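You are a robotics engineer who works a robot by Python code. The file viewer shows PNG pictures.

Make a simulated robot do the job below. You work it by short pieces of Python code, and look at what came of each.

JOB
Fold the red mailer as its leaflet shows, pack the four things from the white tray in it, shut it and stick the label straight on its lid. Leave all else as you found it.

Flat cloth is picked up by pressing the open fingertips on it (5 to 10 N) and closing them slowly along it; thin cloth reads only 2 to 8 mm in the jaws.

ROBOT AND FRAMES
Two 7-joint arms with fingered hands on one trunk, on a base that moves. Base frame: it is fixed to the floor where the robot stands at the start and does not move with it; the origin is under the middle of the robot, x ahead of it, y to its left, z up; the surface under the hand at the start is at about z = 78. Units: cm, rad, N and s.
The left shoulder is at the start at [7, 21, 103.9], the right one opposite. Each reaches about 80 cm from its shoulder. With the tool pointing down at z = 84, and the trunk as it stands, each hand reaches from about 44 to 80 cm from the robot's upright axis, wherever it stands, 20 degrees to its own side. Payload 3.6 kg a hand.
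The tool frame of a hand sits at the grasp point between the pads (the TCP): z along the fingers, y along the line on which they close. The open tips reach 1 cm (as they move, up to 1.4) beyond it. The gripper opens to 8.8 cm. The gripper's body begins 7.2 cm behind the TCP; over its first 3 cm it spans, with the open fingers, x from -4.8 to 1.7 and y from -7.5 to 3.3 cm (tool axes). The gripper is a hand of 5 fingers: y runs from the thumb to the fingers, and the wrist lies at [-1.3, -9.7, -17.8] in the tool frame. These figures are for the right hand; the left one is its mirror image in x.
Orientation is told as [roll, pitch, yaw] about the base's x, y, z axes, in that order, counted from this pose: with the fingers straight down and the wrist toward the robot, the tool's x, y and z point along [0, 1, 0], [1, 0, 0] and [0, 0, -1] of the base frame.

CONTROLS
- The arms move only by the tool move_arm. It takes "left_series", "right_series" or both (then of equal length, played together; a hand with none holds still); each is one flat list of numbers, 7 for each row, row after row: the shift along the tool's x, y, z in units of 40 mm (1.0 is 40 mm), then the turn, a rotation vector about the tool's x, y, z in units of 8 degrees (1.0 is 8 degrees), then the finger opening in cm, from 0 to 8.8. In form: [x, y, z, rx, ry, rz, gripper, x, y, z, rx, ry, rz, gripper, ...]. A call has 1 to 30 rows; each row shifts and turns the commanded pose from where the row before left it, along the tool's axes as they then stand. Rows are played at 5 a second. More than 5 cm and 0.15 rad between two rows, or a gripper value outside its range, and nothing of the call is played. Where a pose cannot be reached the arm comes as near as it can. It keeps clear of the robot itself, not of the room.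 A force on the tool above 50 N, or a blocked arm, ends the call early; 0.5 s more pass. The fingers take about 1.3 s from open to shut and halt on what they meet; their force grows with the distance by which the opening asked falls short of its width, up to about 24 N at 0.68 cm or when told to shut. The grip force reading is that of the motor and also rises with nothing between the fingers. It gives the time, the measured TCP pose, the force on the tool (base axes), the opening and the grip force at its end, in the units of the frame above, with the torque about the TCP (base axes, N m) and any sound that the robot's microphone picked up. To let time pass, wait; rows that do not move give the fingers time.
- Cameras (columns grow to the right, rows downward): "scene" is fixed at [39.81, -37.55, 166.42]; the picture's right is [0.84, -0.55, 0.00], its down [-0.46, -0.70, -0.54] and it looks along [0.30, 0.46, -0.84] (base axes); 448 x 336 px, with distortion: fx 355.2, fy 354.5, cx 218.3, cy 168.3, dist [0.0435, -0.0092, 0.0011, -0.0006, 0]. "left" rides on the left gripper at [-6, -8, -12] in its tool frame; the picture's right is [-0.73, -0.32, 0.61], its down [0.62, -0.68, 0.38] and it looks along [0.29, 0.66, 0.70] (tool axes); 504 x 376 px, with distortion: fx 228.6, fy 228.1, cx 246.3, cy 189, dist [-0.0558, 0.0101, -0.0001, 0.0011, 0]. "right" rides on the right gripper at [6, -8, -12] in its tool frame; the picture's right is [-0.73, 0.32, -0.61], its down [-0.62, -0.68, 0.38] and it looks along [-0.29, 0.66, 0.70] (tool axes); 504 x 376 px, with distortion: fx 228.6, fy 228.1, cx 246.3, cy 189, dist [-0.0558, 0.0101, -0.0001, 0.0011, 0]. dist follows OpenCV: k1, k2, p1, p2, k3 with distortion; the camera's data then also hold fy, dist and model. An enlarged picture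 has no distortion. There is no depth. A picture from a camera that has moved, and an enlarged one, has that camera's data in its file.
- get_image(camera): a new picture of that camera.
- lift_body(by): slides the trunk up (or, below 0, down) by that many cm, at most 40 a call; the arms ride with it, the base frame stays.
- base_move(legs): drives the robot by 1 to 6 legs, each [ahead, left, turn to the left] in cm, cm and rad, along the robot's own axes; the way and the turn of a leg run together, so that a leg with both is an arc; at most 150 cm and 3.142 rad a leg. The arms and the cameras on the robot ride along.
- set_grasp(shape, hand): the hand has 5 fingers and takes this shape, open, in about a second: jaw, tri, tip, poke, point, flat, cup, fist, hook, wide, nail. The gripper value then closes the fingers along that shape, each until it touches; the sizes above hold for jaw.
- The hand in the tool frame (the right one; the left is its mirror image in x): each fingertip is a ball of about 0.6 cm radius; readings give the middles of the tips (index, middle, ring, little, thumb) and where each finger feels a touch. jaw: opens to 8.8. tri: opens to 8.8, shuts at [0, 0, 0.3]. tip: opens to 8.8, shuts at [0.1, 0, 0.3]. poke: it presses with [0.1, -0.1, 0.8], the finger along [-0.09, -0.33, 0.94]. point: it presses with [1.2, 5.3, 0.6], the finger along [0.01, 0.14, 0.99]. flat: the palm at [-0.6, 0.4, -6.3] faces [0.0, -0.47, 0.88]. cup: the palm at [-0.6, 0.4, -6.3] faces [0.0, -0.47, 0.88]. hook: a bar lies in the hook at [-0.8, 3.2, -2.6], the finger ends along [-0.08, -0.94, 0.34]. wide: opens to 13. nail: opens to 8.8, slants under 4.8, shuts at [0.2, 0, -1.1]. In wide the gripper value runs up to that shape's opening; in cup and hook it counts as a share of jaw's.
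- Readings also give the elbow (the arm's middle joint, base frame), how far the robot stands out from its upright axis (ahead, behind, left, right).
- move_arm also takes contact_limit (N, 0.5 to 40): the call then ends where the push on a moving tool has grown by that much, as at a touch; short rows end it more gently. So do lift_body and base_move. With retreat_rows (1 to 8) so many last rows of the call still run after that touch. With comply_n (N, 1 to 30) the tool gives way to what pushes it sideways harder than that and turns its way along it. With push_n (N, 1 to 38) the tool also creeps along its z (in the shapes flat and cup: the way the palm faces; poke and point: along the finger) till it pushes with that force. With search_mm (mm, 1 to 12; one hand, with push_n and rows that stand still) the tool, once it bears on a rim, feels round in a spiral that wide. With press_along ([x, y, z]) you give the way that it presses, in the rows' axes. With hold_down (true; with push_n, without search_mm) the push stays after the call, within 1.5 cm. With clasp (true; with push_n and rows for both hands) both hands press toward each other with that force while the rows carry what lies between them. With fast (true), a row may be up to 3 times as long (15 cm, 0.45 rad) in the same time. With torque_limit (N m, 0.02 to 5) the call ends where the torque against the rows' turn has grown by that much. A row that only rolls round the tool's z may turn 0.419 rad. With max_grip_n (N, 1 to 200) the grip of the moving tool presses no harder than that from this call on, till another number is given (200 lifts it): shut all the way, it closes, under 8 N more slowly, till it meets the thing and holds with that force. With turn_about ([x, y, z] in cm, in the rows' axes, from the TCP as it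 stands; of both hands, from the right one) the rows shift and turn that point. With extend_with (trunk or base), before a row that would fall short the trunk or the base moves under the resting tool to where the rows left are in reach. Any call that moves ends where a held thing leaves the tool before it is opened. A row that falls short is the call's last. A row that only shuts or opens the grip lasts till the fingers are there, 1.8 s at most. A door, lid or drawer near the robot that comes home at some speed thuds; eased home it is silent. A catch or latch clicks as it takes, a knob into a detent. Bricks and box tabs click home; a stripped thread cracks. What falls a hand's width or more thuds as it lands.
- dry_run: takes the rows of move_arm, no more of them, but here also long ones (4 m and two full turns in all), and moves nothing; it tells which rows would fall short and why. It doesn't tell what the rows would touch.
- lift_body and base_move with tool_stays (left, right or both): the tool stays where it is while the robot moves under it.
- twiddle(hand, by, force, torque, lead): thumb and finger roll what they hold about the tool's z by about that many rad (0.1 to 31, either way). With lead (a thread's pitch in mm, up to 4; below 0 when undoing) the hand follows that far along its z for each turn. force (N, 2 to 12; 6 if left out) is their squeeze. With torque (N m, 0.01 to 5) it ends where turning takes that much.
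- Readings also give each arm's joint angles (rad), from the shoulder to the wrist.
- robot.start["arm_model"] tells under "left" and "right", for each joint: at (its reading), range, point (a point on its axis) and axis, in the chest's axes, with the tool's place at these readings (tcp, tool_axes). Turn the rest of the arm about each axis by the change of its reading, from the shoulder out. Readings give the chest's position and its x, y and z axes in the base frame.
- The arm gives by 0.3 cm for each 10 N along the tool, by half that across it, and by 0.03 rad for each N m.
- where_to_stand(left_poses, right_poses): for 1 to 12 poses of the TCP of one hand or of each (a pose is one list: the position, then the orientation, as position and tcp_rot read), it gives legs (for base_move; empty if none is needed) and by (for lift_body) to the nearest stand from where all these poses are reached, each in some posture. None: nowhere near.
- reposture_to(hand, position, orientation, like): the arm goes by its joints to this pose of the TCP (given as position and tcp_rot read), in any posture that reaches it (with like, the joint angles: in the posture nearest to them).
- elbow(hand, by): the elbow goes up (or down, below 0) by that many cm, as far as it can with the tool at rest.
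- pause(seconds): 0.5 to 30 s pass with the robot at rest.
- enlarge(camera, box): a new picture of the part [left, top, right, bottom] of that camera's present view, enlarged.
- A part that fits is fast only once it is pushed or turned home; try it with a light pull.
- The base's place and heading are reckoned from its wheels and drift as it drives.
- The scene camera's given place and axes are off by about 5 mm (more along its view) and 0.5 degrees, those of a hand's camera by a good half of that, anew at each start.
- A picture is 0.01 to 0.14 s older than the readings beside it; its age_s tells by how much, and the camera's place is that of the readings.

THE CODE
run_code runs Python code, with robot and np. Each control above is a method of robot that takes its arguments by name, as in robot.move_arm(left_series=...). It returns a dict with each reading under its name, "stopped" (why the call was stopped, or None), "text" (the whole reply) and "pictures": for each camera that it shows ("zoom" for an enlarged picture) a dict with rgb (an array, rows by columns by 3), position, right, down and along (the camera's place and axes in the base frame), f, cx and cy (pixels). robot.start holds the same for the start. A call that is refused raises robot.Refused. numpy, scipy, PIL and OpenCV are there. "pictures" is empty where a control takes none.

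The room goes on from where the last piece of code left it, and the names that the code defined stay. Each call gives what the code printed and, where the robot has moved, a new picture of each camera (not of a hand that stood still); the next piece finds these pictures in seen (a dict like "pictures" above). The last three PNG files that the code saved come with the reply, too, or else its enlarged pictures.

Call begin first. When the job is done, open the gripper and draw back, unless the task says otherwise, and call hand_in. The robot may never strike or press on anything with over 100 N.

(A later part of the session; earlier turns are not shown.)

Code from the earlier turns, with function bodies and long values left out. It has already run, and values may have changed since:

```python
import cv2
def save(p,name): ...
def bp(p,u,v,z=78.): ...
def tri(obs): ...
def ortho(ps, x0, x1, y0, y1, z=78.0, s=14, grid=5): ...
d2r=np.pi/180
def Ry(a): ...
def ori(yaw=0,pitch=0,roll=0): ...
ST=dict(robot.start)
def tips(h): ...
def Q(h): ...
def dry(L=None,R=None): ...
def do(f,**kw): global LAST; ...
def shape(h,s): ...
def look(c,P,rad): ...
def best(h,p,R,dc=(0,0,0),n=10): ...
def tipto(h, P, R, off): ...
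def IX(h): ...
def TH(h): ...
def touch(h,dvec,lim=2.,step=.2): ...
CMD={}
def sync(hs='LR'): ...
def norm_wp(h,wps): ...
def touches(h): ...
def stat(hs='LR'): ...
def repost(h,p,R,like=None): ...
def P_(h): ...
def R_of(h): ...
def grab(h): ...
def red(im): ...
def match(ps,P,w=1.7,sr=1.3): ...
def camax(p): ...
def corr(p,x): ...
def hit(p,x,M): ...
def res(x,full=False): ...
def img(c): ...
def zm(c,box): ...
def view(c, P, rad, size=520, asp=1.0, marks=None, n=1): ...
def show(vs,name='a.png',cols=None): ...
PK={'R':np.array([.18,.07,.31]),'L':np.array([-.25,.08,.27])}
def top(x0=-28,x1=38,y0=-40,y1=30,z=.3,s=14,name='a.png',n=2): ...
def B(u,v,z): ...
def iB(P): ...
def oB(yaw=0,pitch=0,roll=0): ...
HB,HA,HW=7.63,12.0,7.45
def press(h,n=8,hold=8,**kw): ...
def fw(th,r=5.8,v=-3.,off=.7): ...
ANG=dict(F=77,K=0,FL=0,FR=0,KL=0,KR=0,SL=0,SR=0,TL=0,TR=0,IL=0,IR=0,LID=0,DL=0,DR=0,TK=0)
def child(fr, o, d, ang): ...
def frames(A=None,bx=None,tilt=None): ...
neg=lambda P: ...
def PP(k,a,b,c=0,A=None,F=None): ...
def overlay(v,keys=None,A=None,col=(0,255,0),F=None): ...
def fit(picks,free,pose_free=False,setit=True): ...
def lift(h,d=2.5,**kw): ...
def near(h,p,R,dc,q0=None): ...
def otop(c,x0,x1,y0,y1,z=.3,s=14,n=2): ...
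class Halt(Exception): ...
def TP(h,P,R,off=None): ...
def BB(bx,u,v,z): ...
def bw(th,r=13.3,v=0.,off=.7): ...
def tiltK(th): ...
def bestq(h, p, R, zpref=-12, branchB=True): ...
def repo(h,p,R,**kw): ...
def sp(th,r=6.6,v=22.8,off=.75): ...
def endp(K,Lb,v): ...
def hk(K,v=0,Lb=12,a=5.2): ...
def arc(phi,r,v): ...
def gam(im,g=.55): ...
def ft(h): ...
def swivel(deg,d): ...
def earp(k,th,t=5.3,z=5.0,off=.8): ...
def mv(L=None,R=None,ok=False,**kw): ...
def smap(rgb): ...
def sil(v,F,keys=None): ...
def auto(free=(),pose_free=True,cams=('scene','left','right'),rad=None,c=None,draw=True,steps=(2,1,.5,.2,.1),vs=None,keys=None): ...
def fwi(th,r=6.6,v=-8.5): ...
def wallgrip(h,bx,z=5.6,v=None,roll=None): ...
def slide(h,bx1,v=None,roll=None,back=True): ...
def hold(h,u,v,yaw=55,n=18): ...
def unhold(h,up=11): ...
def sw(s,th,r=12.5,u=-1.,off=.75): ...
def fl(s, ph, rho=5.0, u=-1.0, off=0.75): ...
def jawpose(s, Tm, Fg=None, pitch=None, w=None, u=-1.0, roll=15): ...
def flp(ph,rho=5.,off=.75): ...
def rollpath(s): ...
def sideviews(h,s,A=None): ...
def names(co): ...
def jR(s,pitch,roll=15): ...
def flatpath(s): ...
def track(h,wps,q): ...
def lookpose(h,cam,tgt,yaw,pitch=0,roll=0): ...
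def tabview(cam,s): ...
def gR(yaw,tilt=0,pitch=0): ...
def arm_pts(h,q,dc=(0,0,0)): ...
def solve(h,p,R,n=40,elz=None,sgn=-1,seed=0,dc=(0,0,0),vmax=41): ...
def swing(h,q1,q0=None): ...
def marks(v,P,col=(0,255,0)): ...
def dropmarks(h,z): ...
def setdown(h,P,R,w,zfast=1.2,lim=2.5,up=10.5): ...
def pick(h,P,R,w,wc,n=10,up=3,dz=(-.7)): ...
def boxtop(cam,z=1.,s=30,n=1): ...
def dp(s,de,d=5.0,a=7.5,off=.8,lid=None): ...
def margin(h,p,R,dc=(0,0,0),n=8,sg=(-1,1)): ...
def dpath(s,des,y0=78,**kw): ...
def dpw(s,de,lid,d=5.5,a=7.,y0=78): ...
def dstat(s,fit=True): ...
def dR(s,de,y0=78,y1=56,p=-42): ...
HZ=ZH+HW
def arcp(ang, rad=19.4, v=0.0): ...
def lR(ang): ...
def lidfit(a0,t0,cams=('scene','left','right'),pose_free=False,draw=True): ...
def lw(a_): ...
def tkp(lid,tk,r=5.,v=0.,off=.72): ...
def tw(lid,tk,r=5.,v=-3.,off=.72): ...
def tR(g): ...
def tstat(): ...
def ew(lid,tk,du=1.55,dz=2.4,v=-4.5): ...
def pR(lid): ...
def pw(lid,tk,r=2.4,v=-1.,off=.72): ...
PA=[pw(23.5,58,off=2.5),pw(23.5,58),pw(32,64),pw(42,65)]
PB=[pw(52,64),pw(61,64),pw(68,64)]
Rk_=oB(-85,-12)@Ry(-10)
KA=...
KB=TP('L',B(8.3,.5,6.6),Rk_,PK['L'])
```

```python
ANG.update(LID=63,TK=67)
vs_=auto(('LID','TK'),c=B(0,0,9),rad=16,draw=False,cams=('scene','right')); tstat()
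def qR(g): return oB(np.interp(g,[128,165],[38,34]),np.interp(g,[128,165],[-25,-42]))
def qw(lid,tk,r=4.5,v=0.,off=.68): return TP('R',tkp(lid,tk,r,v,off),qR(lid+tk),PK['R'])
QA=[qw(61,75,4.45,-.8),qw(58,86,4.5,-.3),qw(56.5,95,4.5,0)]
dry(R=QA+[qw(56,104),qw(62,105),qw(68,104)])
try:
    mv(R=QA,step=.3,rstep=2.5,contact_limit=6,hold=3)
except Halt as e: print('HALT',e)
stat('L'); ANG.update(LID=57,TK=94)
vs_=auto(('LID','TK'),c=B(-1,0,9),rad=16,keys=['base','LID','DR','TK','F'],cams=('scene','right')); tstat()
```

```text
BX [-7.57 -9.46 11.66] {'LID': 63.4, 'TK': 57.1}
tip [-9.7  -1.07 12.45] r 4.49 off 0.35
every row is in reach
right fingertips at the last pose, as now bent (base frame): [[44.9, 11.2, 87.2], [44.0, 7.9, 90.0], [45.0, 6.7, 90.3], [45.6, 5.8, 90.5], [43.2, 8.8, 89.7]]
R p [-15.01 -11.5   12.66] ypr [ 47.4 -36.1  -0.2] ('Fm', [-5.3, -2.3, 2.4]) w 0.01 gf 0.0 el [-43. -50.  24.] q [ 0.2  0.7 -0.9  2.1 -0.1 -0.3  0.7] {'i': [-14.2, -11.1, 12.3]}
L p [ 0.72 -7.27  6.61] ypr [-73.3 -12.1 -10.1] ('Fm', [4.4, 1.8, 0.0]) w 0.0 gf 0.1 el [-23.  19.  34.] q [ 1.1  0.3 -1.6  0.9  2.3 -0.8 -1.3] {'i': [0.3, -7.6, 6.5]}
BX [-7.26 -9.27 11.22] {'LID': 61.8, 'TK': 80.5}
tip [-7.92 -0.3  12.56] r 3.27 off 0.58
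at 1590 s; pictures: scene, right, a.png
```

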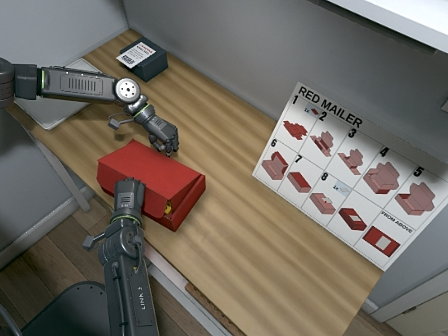

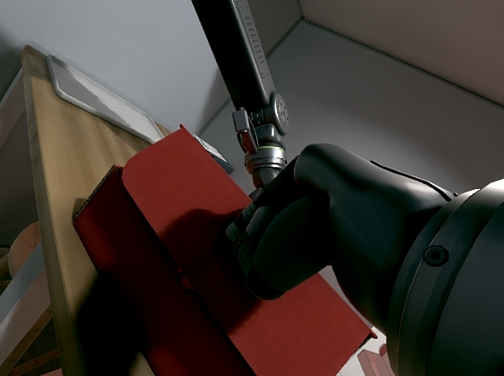

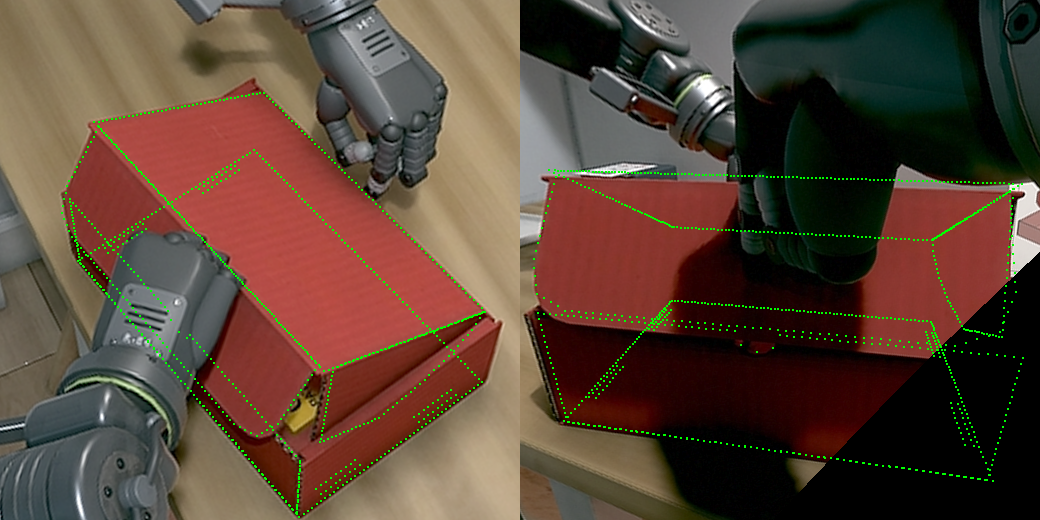

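```python
def tuckviews():
    vs=[view('scene',B(-7,-9.5,9),4.5,size=600),view('right',B(-7.4,7,8.5),5,size=600),view('right',B(-7.4,-3,8.5),4,size=600)]
    return vs
try:
    mv(R=[qw(60.5,93,3.4,0),qw(59.5,103,3.5,0)],step=.25,rstep=2.5,contact_limit=5,hold=3)
except Halt as e: print('HALT',e)
stat('L'); ANG.update(LID=60,TK=101)
vs_=auto(('LID',),c=B(-1,0,9),rad=16,draw=False,cams=('scene','right')); tstat()
tv_=tuckviews()
show([{**x_,'rgb':gam(x_['rgb'],.65)} for x_ in tv_]+[overlay({**x_,'rgb':gam(x_['rgb'],.65)},['TK','F','LID']) for x_ in tv_],'a.png',3)
```

```text
R p [-14.28 -11.1   12.55] ypr [ 45.6 -41.2   0.2] ('Fm', [-7.0, -2.7, 3.4]) w 0.01 gf 0.1 el [-45. -48.  22.] q [ 0.1  0.7 -0.8  2.  -0.2 -0.2  0.7] {'i': [-13.5, -10.7, 12.2]}
L p [ 0.73 -7.27  6.64] ypr [-73.3 -12.1 -10.1] ('Fm', [6.2, 1.1, -0.2]) w 0.0 gf 0.0 el [-23.  19.  34.] q [ 1.1  0.3 -1.6  0.9  2.3 -0.8 -1.3] {'i': [0.2, -7.5, 6.5]}
BX [-7.3  -9.1  11.26] {'LID': 61.5}
tip [-7.1  -0.22 12.48] r 2.78 off 0.89
at 1592 s; pictures: scene, right, a.png
```

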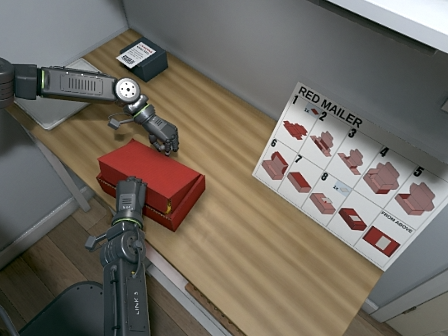

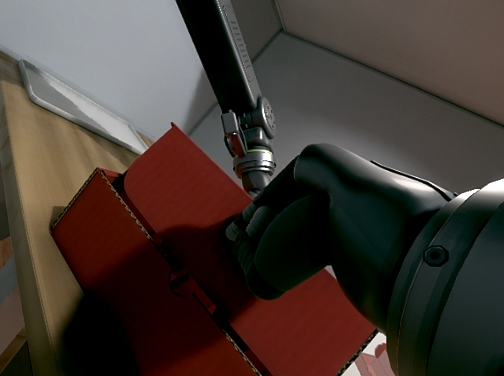

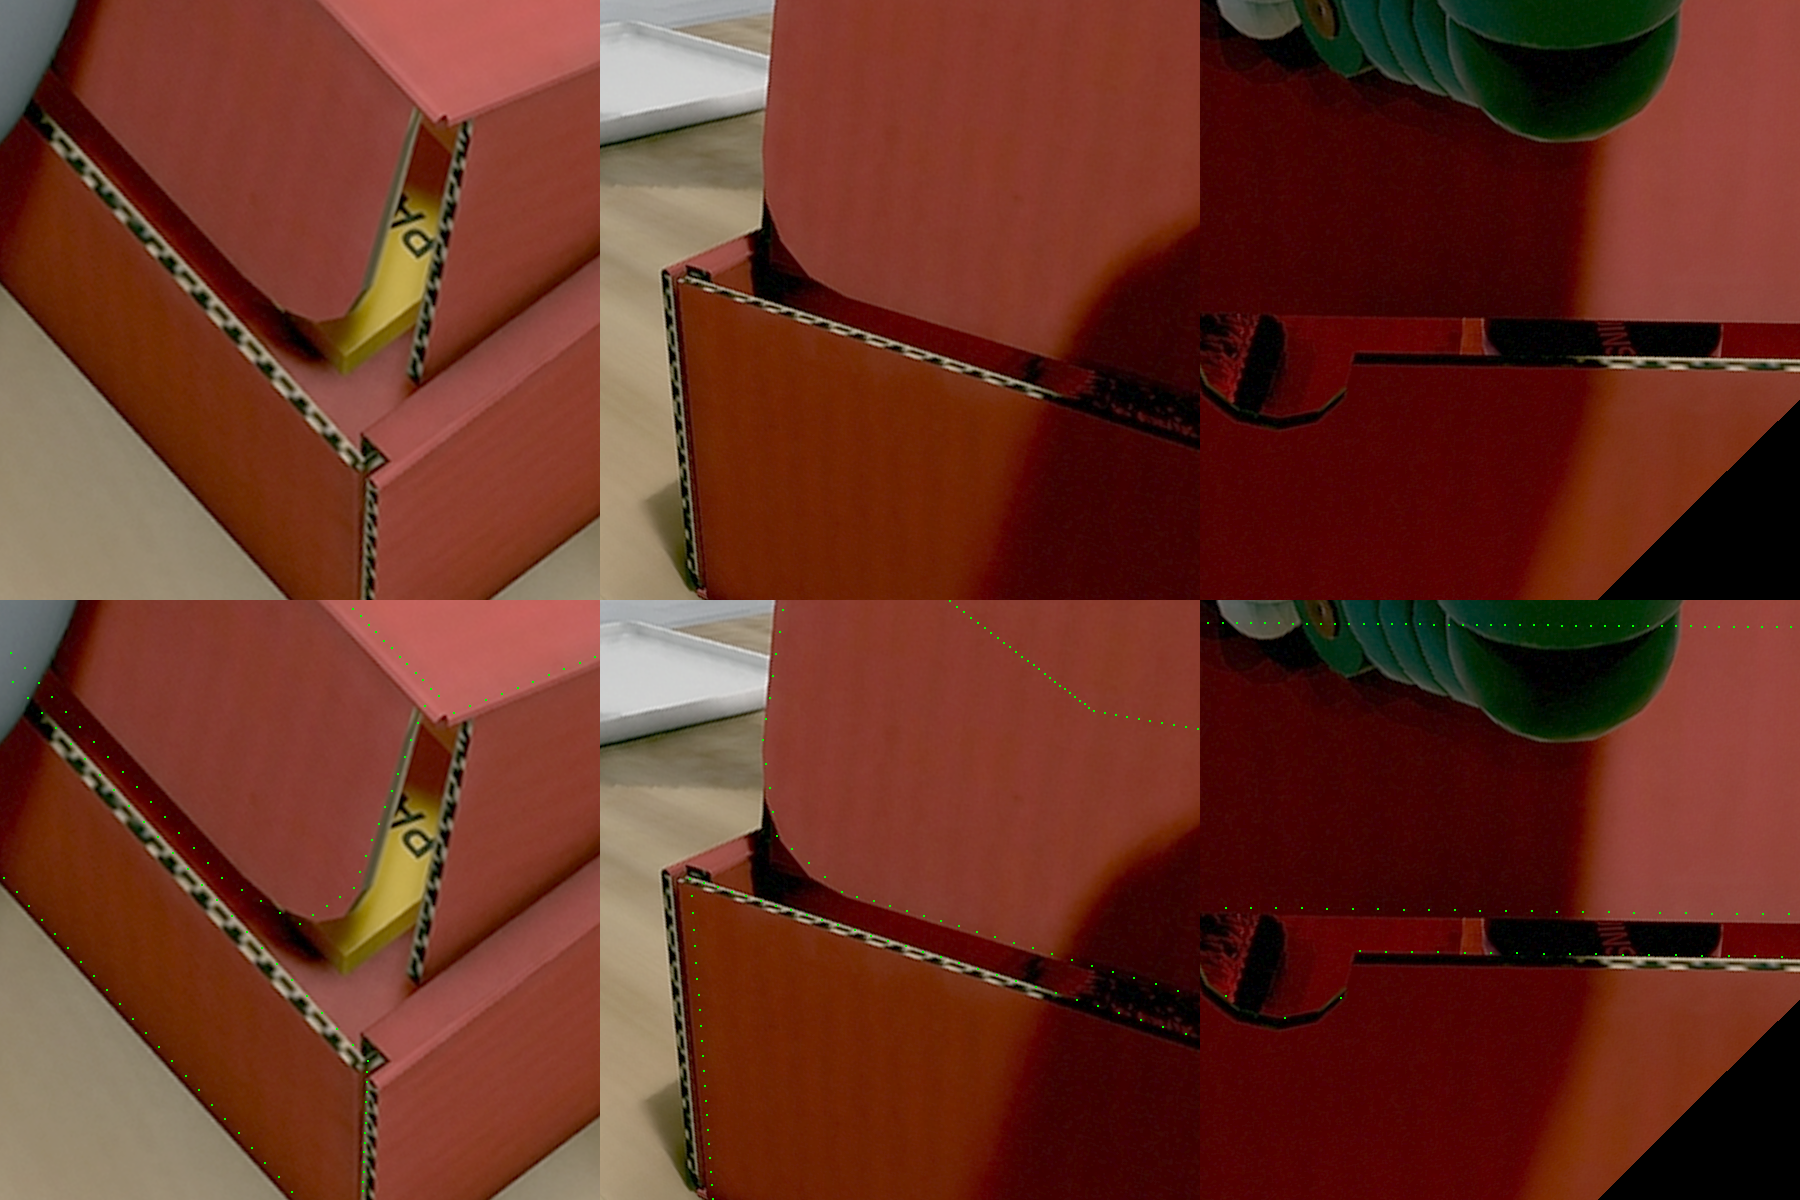

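```python
t_=iB(CMD['R'][0]+CMD['R'][1]@PK['R']); d_=np.array([t_[0]-HB,t_[2]-HZ]); rad_=np.linalg.norm(d_); an_=np.degrees(np.arctan2(-d_[0],d_[1])); print(t_,rad_,an_)
Rq_=CMD['R'][1]
try:
    mv(R=[TP('R',arcp(an_+3,rad_+.03,t_[1]),Rq_,PK['R']),TP('R',arcp(an_+7,rad_+.1,t_[1]),Rq_,PK['R']),TP('R',arcp(an_+11,rad_+.25,t_[1]),Rq_,PK['R'])],step=.25,contact_limit=4,hold=3)
except Halt as e: print('HALT',e)
stat('L'); ANG.update(LID=72,TK=101)
vs_=auto(('LID',),c=B(-1,0,9),rad=16,draw=False,cams=('scene','right')); tstat()
tv_=tuckviews()
show([{**x_,'rgb':gam(x_['rgb'],.65)} for x_ in tv_],'a.png',3)
```

```text
[-6.86 -0.17 12.18] 15.142995262126627 73.09480632042688
R p [-14.89 -11.22   9.67] ypr [ 45.6 -41.1   0. ] ('Fm', [-3.8, -1.3, 2.2]) w 0.01 gf 0.1 el [-47. -47.  22.] q [-0.   0.6 -0.8  2.  -0.2 -0.2  0.6] {'i': [-14.1, -10.9, 9.3], 'r': [-13.2, -13.4, 12.6]}
L p [ 0.72 -7.26  6.63] ypr [-73.3 -12.1 -10.1] ('Fm', [4.9, 1.5, 0.2]) w 0.0 gf 0.1 el [-23.  19.  34.] q [ 1.1  0.3 -1.6  0.9  2.3 -0.8 -1.2] {'i': [0.1, -7.5, 6.5]}
BX [-7.33 -9.16 11.13] {'LID': 70.8}
tip [-7.69 -0.18  9.6 ] r 3.21 off 0.84
at 1596 s; pictures: scene, right, a.png
```

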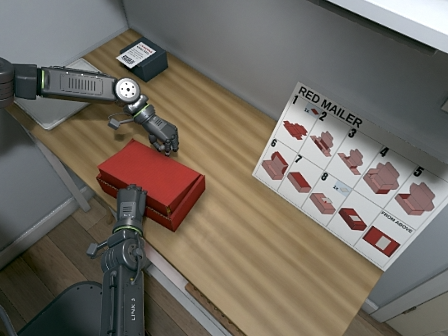

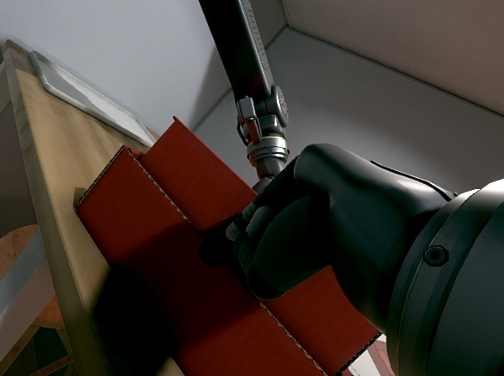

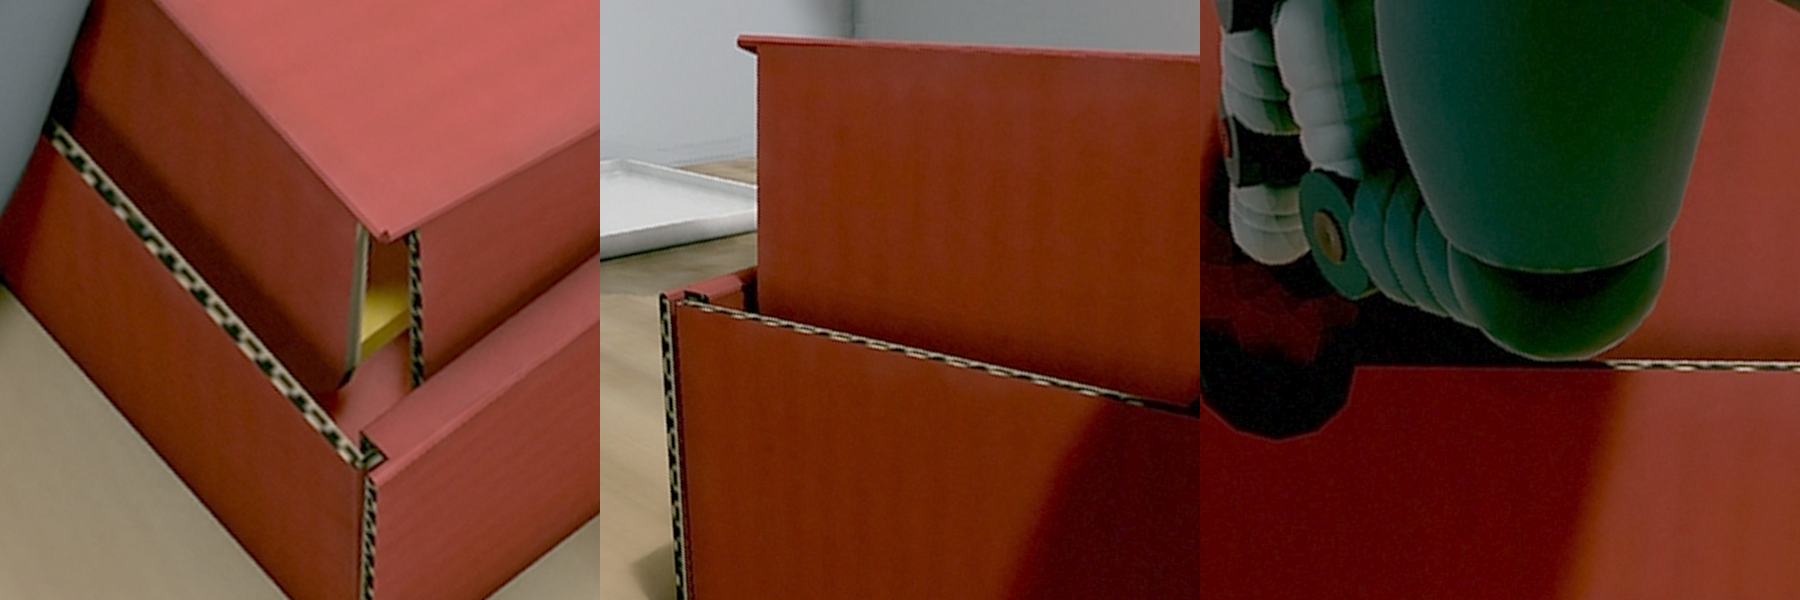

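```python
def lidp(lid,a=13.3,v=0.,off=.72):
    l=lid*d2r; return B(HB-a*np.sin(l)+off*np.cos(l),v,HZ+a*np.cos(l)+off*np.sin(l))
Rp_=oB(38,-20)
try:
    mv(R=[TP('R',B(-10,0,10.2),Rq_,PK['R'])],step=.4,contact_limit=12,hold=2)
    v0_=view('scene',B(-5,-6,9),9,size=600)
    mv(R=[TP('R',B(-10,0,15),Rp_,PK['R']),TP('R',lidp(70,off=2.2),Rp_,PK['R'])],step=1.2,rstep=5,contact_limit=3,quiet=True)
    mv(R=[TP('R',lidp(l_),Rp_,PK['R']) for l_ in(70,76,82,87)],step=.3,contact_limit=7,hold=3)
except Halt as e: print('HALT',e)
stat('L'); print(np.round(iB(tips('R')[0]),2))
show([v0_,view('scene',B(-5,-6,9),9,size=600),view('right',B(-7,3,8),8,size=600)],'a.png',3)
```

```text
R p [-17.22 -11.44  10.46] ypr [ 45.6 -41.1   0. ] ('Fm', [-0.1, -0.1, -0.2]) w 0.01 gf 0.1 el [-48. -48.  22.] q [-0.1  0.6 -0.8  2.  -0.2 -0.2  0.6] 
R p [-12.59 -10.57   9.65] ypr [ 49.3 -20.2   0. ] ('Fm', [-0.4, -0.3, 1.8]) w 0.01 gf 0.0 el [-36. -48.  26.] q [ 0.5  0.7 -1.1  2.   0.3 -0.6  0.5] {'i': [-12.5, -10.1, 9.0]}
L p [ 0.61 -7.12  6.69] ypr [-73.5 -12.2 -10.3] ('Fm', [-0.1, -0.3, 0.0]) w 0.0 gf 0.2 el [-23.  19.  34.] q [ 1.1  0.3 -1.6  0.9  2.3 -0.8 -1.2] 
[-5.37 -0.04  9.37]
at 1608 s; pictures: scene, right, a.png
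```

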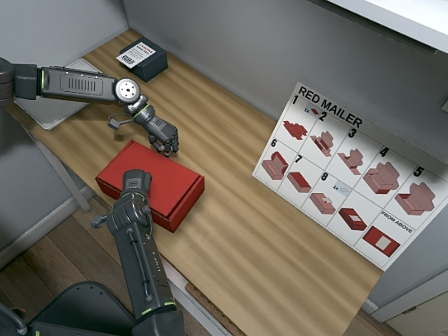

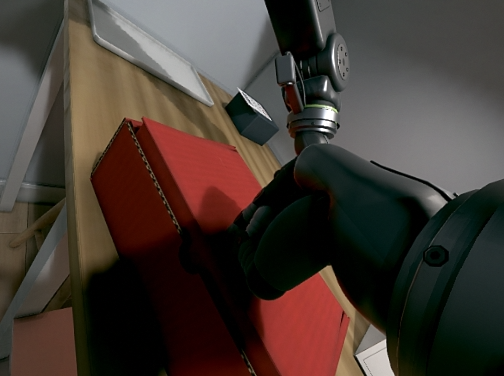

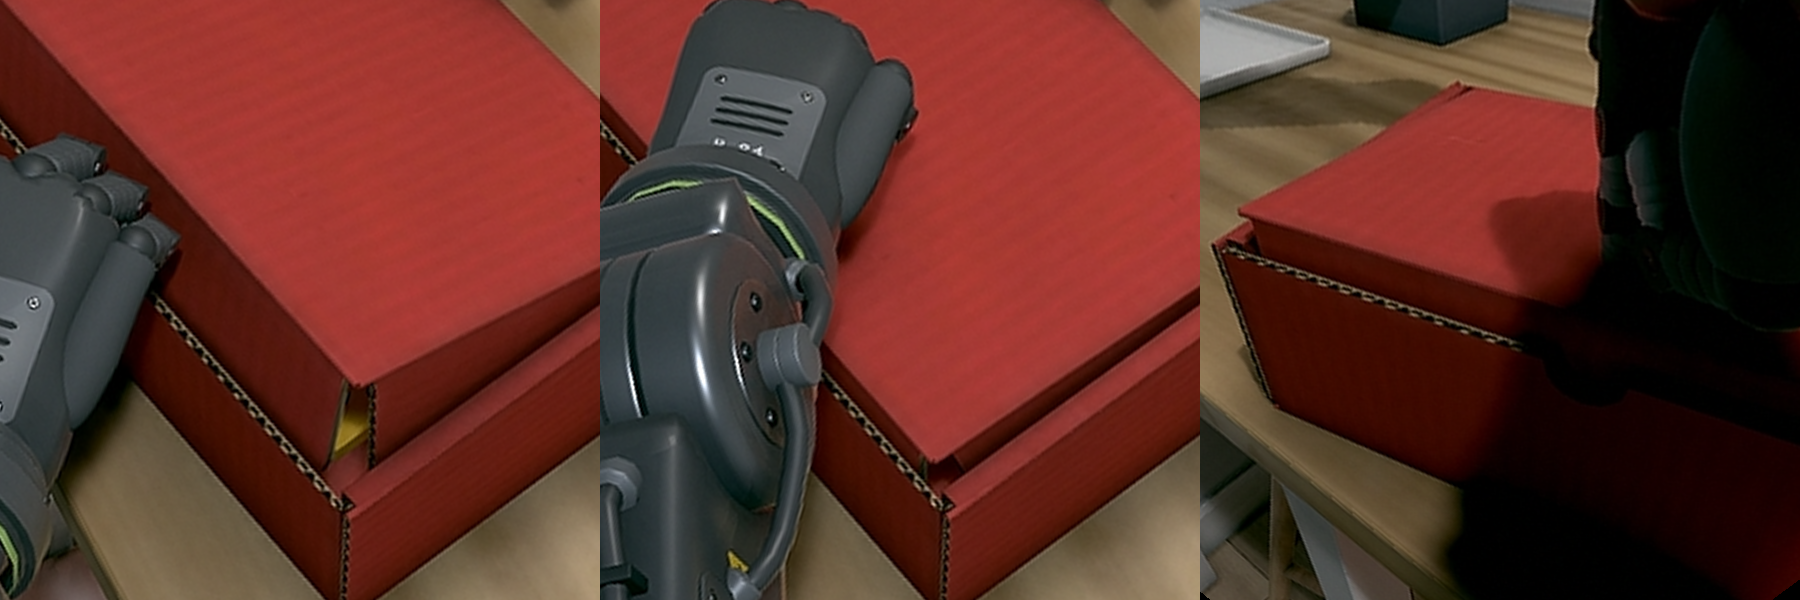

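```python
try:
    mv(R=TP('R',lidp(95),Rp_,PK['R']),step=.15,contact_limit=4,hold=3,ok=True)
    print(np.round(iB(tips('R')[0]),2))
    do(robot.pause,seconds=2); stat('R')
    sync('R')
    mv(R=(P_('R')+[0,0,3],None),step=.3,hold=2,quiet=True)
    mv(L=[TP('L',B(10,.5,7),Rk_,PK['L']),TP('L',B(10,2,14),Rk_,PK['L'])],step=1,contact_limit=3,quiet=True)
    mv(R=TP('R',B(-12,-16,14),oB(50,-30),PK['R']),L=TP('L',B(-2,21,13),oB(-70,-30),PK['L']),step=2,rstep=6,contact_limit=4)
except Halt as e: print('HALT',e)
ANG.update(LID=89,TK=89,DL=88,DR=88)
vs_=auto(('LID',),c=B(0,0,5),rad=16,keys=['base','LID','F','SL','SR','K'])
save(np.hstack([gam(x_['rgb'],.7) for x_ in(view('scene',B(-4,-7,7.8),6,size=600),view('left',B(-4,9,7.8),6,size=600),view('right',B(-4,-9,7.8),6,size=600))]),'b.png')
```

```text
+ {'stopped in row 14 (right hand)': "the force on the tool changed by as much as was asked; the commanded pose now lies on the row's line, as far along as the tool got"}
  STOP: stopped in row 14 (right hand): the force on the tool changed by as much as was asked; the commanded pose now lies on the row's line, as far along as the tool got
R p [-12.68 -10.49   8.17] ypr [ 49.3 -20.1   0. ] ('F', [0.1, -0.1, 1.4]) w 0.01 gf 0.1 el [-36. -48.  25.] q [ 0.4  0.7 -1.1  2.   0.3 -0.6  0.5] {'i': [-12.9, -10.4, 7.5]}
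[-5.67 -0.22  7.88]
R p [-12.69 -10.48   8.19] ypr [ 49.3 -20.2  -0.1] ('Fm', [-0.0, -0.2, 0.2]) w 0.01 gf 0.0 el [-36. -48.  25.] q [ 0.4  0.7 -1.1  2.   0.3 -0.6  0.5] 
L p [-13.23  11.4   13.19] ypr [-58.8 -30.1   0.1] ('F', [0.1, 0.3, 0.1]) w 0.0 gf 0.0 el [-44.  40.  38.] q [ 0.4  1.3 -1.   1.9  2.7 -0.4 -1.8] 
R p [-16.1  -27.46  14.15] ypr [ 61.2 -30.   -0.1] ('F', [0.6, -0.3, 0.8]) w 0.01 gf 0.1 el [-39. -60.  43.] q [ 1.2  1.3 -2.   2.   0.5  0.3  0.5] 
BX [-7.67 -9.14 10.95] {'LID': 91.5}
at 1630 s; pictures: scene, right, left, a.png, b.png
```

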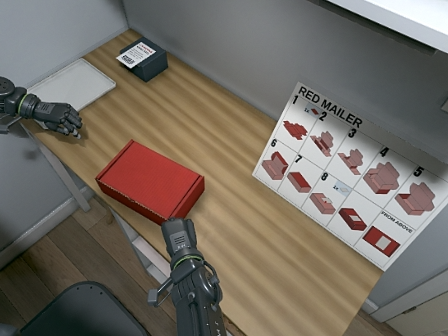

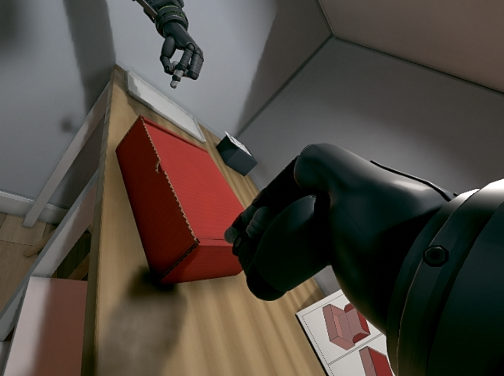

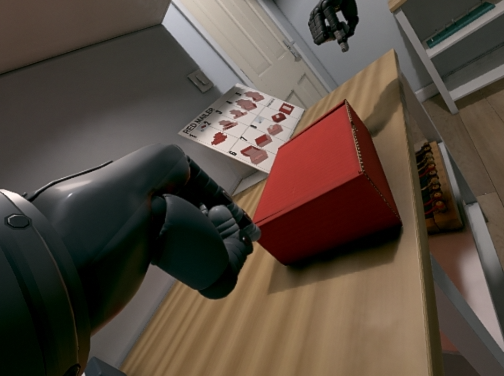

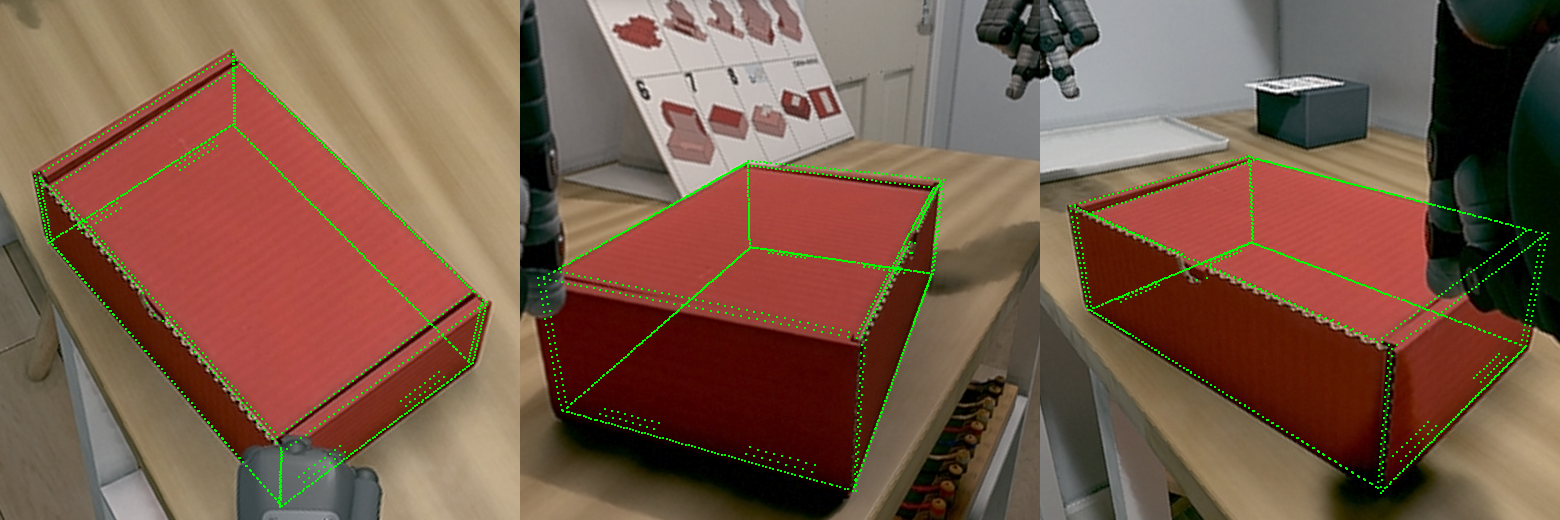

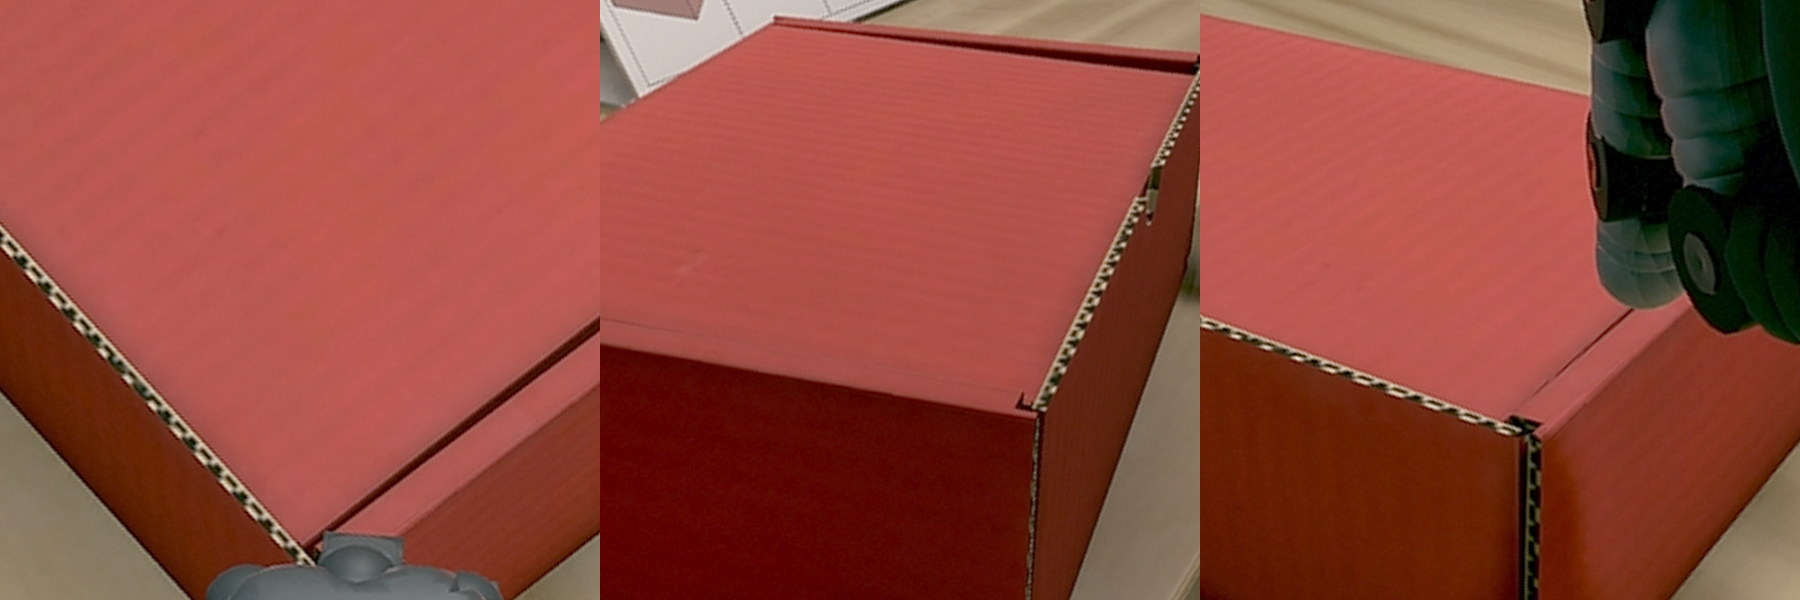

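```python
mv(L=TP('L',np.array([-8,22,20.]),ori(-25,-30),PK['L']),step=2.5,rstep=6,contact_limit=5)
for sg_ in(-1,1):
    print(sg_,margin('L',np.array([-8,22,20.]),ori(-10,-30),sg=(sg_,)))
show([view('scene',np.array([25,32,5.]),10,size=700),view('left',np.array([25,32,5.]),10,size=700)],'a.png',2)
```

```text
L p [-8.11 22.15 20.  ] ypr [-24.7 -29.7  -0.2] ('F', [-0.4, -0.4, 0.4]) w 0.0 gf 0.1 el [-47.  42.  44.] q [-0.1  1.5 -0.4  2.   2.6  0.1 -1.4] 
-1 (0.36, array([ 0.8,  1.5, -1.4,  2.2, -0.4, -0.5,  1.8]), array([-45.,  42.,  45.]))
1 (0.36, array([ 0.8,  1.5, -1.4,  2.2, -0.4, -0.5,  1.8]), array([-45.,  42.,  45.]))
at 1636 s; pictures: scene, left, a.png
```

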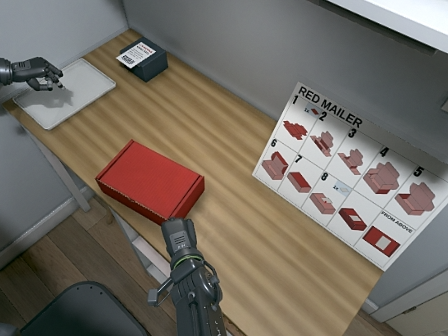

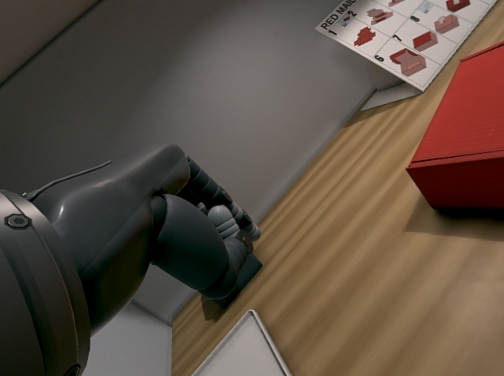

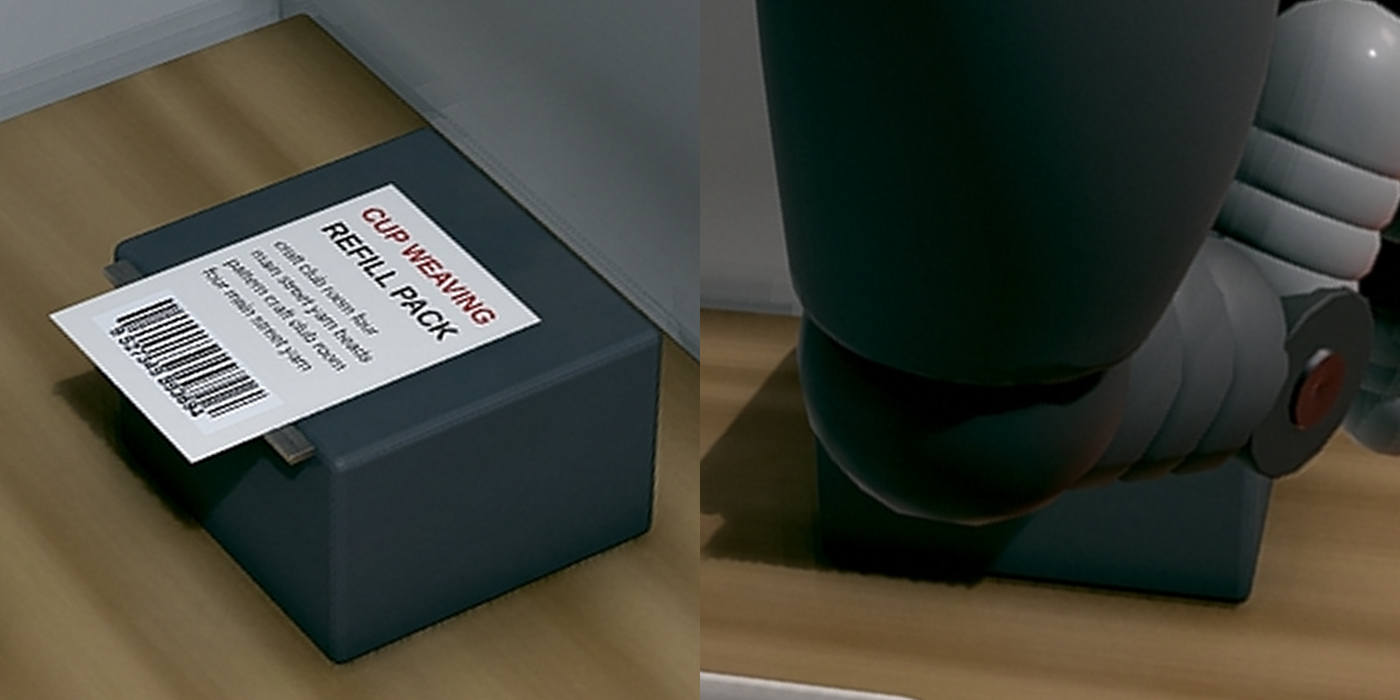

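```python
s_=solve('L',[-8,24,16.],ori(0,-20)); print(s_[:2]); swing('L',s_[0][1])
```

```text
[(np.float64(0.39), array([-0.14,  1.17, -0.28,  2.1 ,  0.2 , -0.7 ,  1.02]), array([-48.,  39.,  35.])), (np.float64(0.39), array([-0.13,  1.18, -0.3 ,  2.1 ,  0.19, -0.69,  1.05]), array([-48.,  39.,  35.]))]
[-8. 22. 20.] [-47.  42.  44.]
[-10.  19.  20.] [-47.  41.  42.]
[-11.  17.  19.] [-48.  41.  41.]
[-12.  17.  17.] [-48.  41.  39.]
[-12.  18.  15.] [-48.  40.  38.]
[-10.  21.  15.] [-48.  40.  36.]
[-8. 24. 16.] [-48.  39.  35.]
at 1636 s; pictures: none, as the robot has not moved
```

```python
repost('L',np.array([-8,24,16.]),ori(0,-20),s_[0][1])
shape('L','jaw'); sync('L')
mv(R=TP('R',np.array([-14,-36,14.]),ori(45,-30),PK['R']),step=2.5,rstep=6,quiet=True)
do(robot.lift_body,by=-11,tool_stays='both'); sync('LR'); stat()
W_=(np.array([7,38,13.]),ori(5,-15),2.)
if 'every row' in dry(L=W_):
    mv(L=W_,step=2,rstep=6,contact_limit=5,hold=2)
    vl1_=view('left',np.array([25,32,7.]),8,size=800); vs1_=view('scene',np.array([25,32,7.]),8,size=800)
    show([vs1_,vl1_],'a.png',2)
```

```text
L p [-7.93 23.9  16.01] ypr [  0.1 -19.9   0.1] ('F', [-0.4, -0.6, 0.8]) w 0.0 gf 0.0 el [-49.  39.  35.] q [-0.2  1.2 -0.3  2.1  0.2 -0.7  1. ] 
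L p [-7.93 23.85 16.01] ypr [  0.  -20.    0.1] ('F', [0.2, 1.1, -0.1]) w 7.97 gf 0.1 el [-47.  41.  33.] q [-0.2  1.5 -0.1  2.3  0.5 -0.8  1.1] 
R p [-13.98 -36.21  14.2 ] ypr [ 45.1 -30.2   0.3] ('F', [-0.2, -0.5, 0.2]) w 0.01 gf 0.1 el [-49. -62.  37.] q [ 1.1  1.7 -1.6  2.2 -0.2  0.2  1.4] 
every row is in reach
left fingertips at the last pose, as now bent (base frame): [[57.6, 65.4, 92.0], [57.1, 66.8, 91.8], [56.7, 68.1, 92.3], [55.6, 69.0, 93.7], [48.4, 62.6, 89.6]]
L p [ 6.98 38.07 12.91] ypr [  5.  -14.7  -0.4] ('Fm', [0.4, 0.2, 0.0]) w 2.03 gf 0.0 el [-36.  36.  25.] q [ 0.7  1.  -0.5  1.3  1.  -0.8  0.1]
at 1653 s; pictures: scene, right, left, a.png
```

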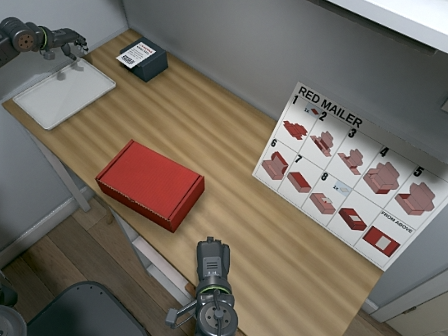

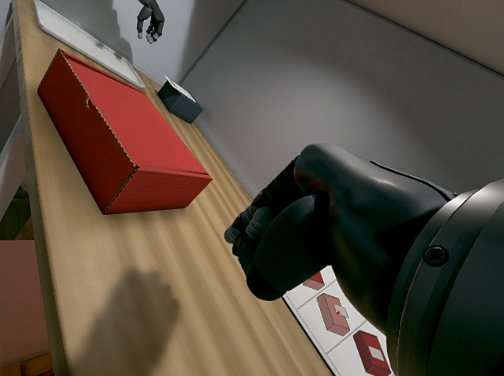

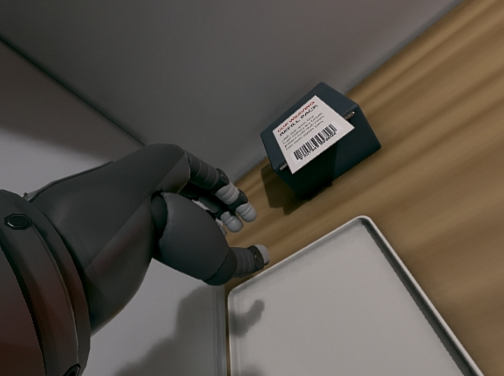

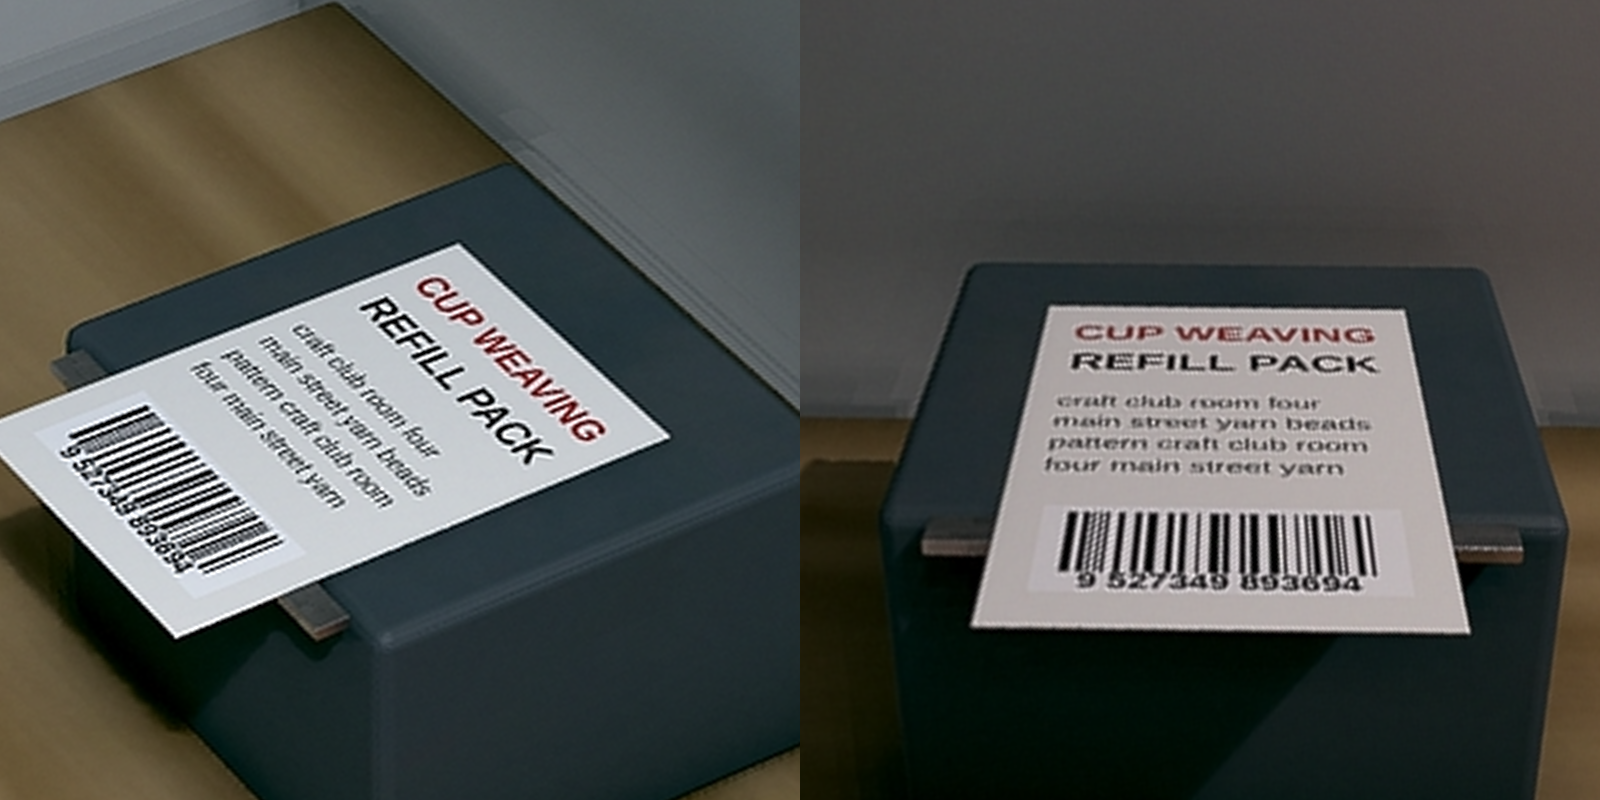

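```python
pairs={'FL':((459,242),(248,306)),'FR':((671,436),(604,309)),'NR':((177,638),(670,633)),'barNR':((316,630),(723,547)),'barNL':((50,362),(121,541)),'hNR':((380,640),(764,527)),'hFL':((508,163),(172,265))}
LBL={}
for k_,(a_,b_) in pairs.items():
    X_,e_=tri([(vs1_,*a_),(vl1_,*b_)]); LBL[k_]=X_; print(k_,np.round(X_,2),e_)
zl_=np.mean([LBL[k_][2] for k_ in('FL','FR','NR')])
for k_,b_ in (('FL',(248,306)),('FR',(604,309)),('NR',(670,633)),('NL',(170,628)),('barR',(723,547)),('barL',(121,541))): print(k_,np.round(bp(vl1_,*b_,z=zl_),2))
save(np.hstack([otop('left',16,38,22,42,z=zl_,s=36,n=1),ortho([vs1_],16,38,22,42,z=zl_,s=36)]),'b.png')
```

```text
FL [28.67 35.43  7.3 ] [0.01, 0.01]
FR [28.56 27.66  7.38] [0.03, 0.03]
NR [17.08 27.64  7.37] [0.08, 0.08]
barNR [19.47 26.45  7.35] [0.06, 0.06]
barNL [19.63 36.66  7.17] [0.02, 0.02]
hNR [20.37 25.61  7.23] [0.1, 0.1]
hFL [31.25 37.48  7.07] [0.02, 0.02]
FL [28.53 35.4   7.35]
FR [28.56 27.64  7.35]
NR [16.98 27.62  7.35]
NL [16.92 35.4   7.35]
barR [19.38 26.44  7.35]
barL [19.32 36.58  7.35]
at 1653 s; pictures: b.png
```

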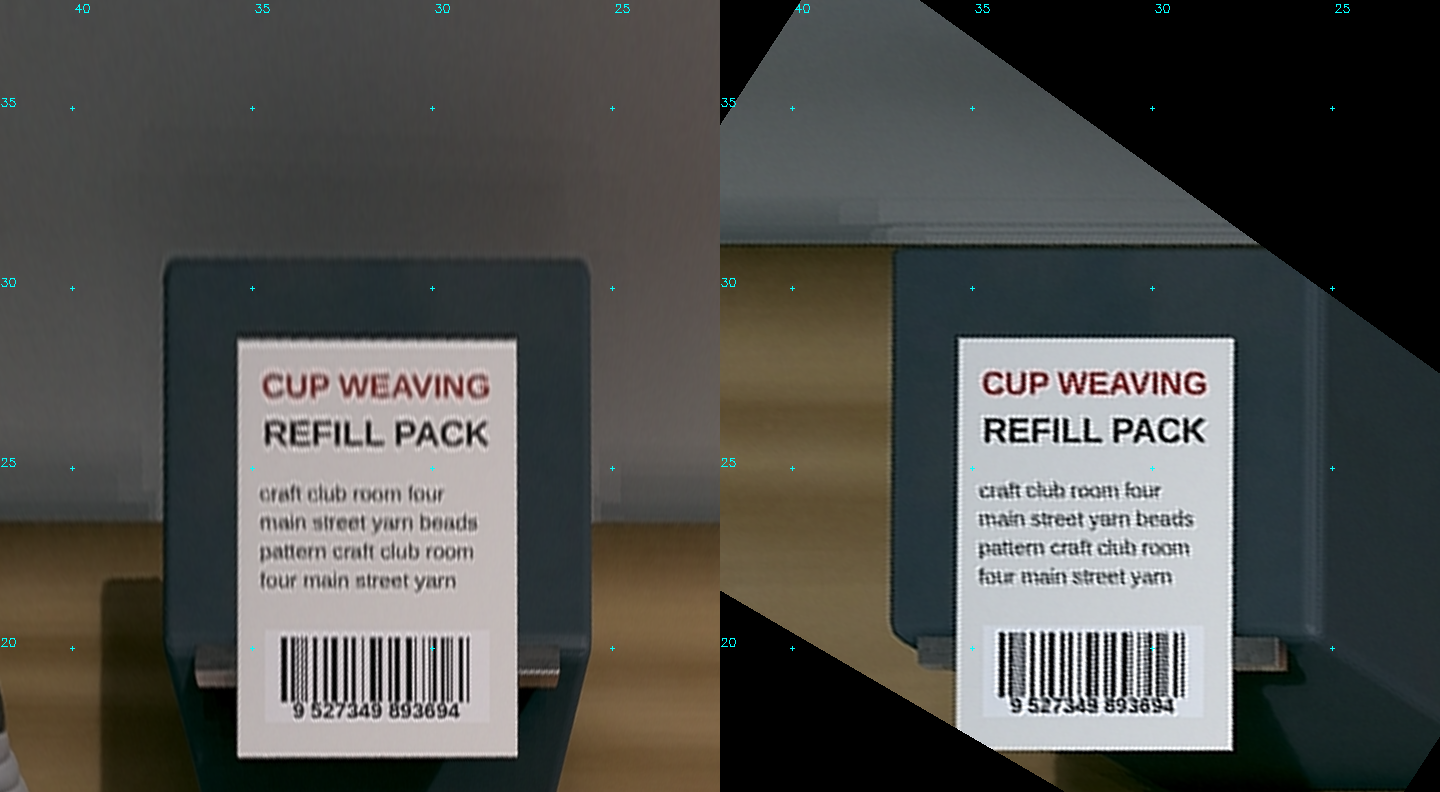

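```python
z_=zm('scene',[355,216,407,264]); im_=z_['rgb']; print(im_.shape)
save(cv2.resize(im_,None,fx=2.2,fy=2.2,interpolation=cv2.INTER_CUBIC),'b.png')
src_=np.float32([(655,518),(873,705),(783,828),(572,645)]); dst_=np.float32([(7.75,12.12),(7.75,-12.12),(-7.75,-12.12),(-7.75,12.12)])
H_=cv2.getPerspectiveTransform(src_,dst_); print(cv2.perspectiveTransform(np.float32([[(735,614),(803,671),(738,764),(672,707)]]),H_))
shape('L','tri'); sync('L'); print(ST['left_fingertips'])
mv(L=(None,None,0.),hold=7,max_grip_n=6); print(ST['left_fingertips'])
show([view('scene',P_('L')+[-3,0,2],8,size=600),view('left',P_('L')+[-1,0,1],6,size=600),view('right',P_('L')+[-3,0,2],8,size=600)],'a.png',3)
```

```text
(333, 448, 3)
[[[ 5.67  1.85]
  [ 5.78 -5.66]
  [-5.77 -5.74]
  [-5.78  1.79]]]
[[-0.68, 4.86, 0.27], [0.74, 4.96, 0.26], [2.16, -0.63, -4.19], [3.04, -0.7, -4.63], [0.05, -4.93, 0.25]]
L p [ 6.97 38.09 12.93] ypr [  5.  -14.8  -0.4] ('Fm', [-0.0, 0.1, -0.1]) w 0.01 gf 5.5 el [-36.  36.  25.] q [ 0.7  1.  -0.5  1.3  1.  -0.8  0.1] 
[[-0.71, 0.15, 0.26], [0.82, 0.11, 0.29], [2.08, -0.42, -5.41], [3.13, -0.49, -6.01], [-0.03, -0.44, 0.22]]
at 1659 s; pictures: scene, left, b.png, a.png
```

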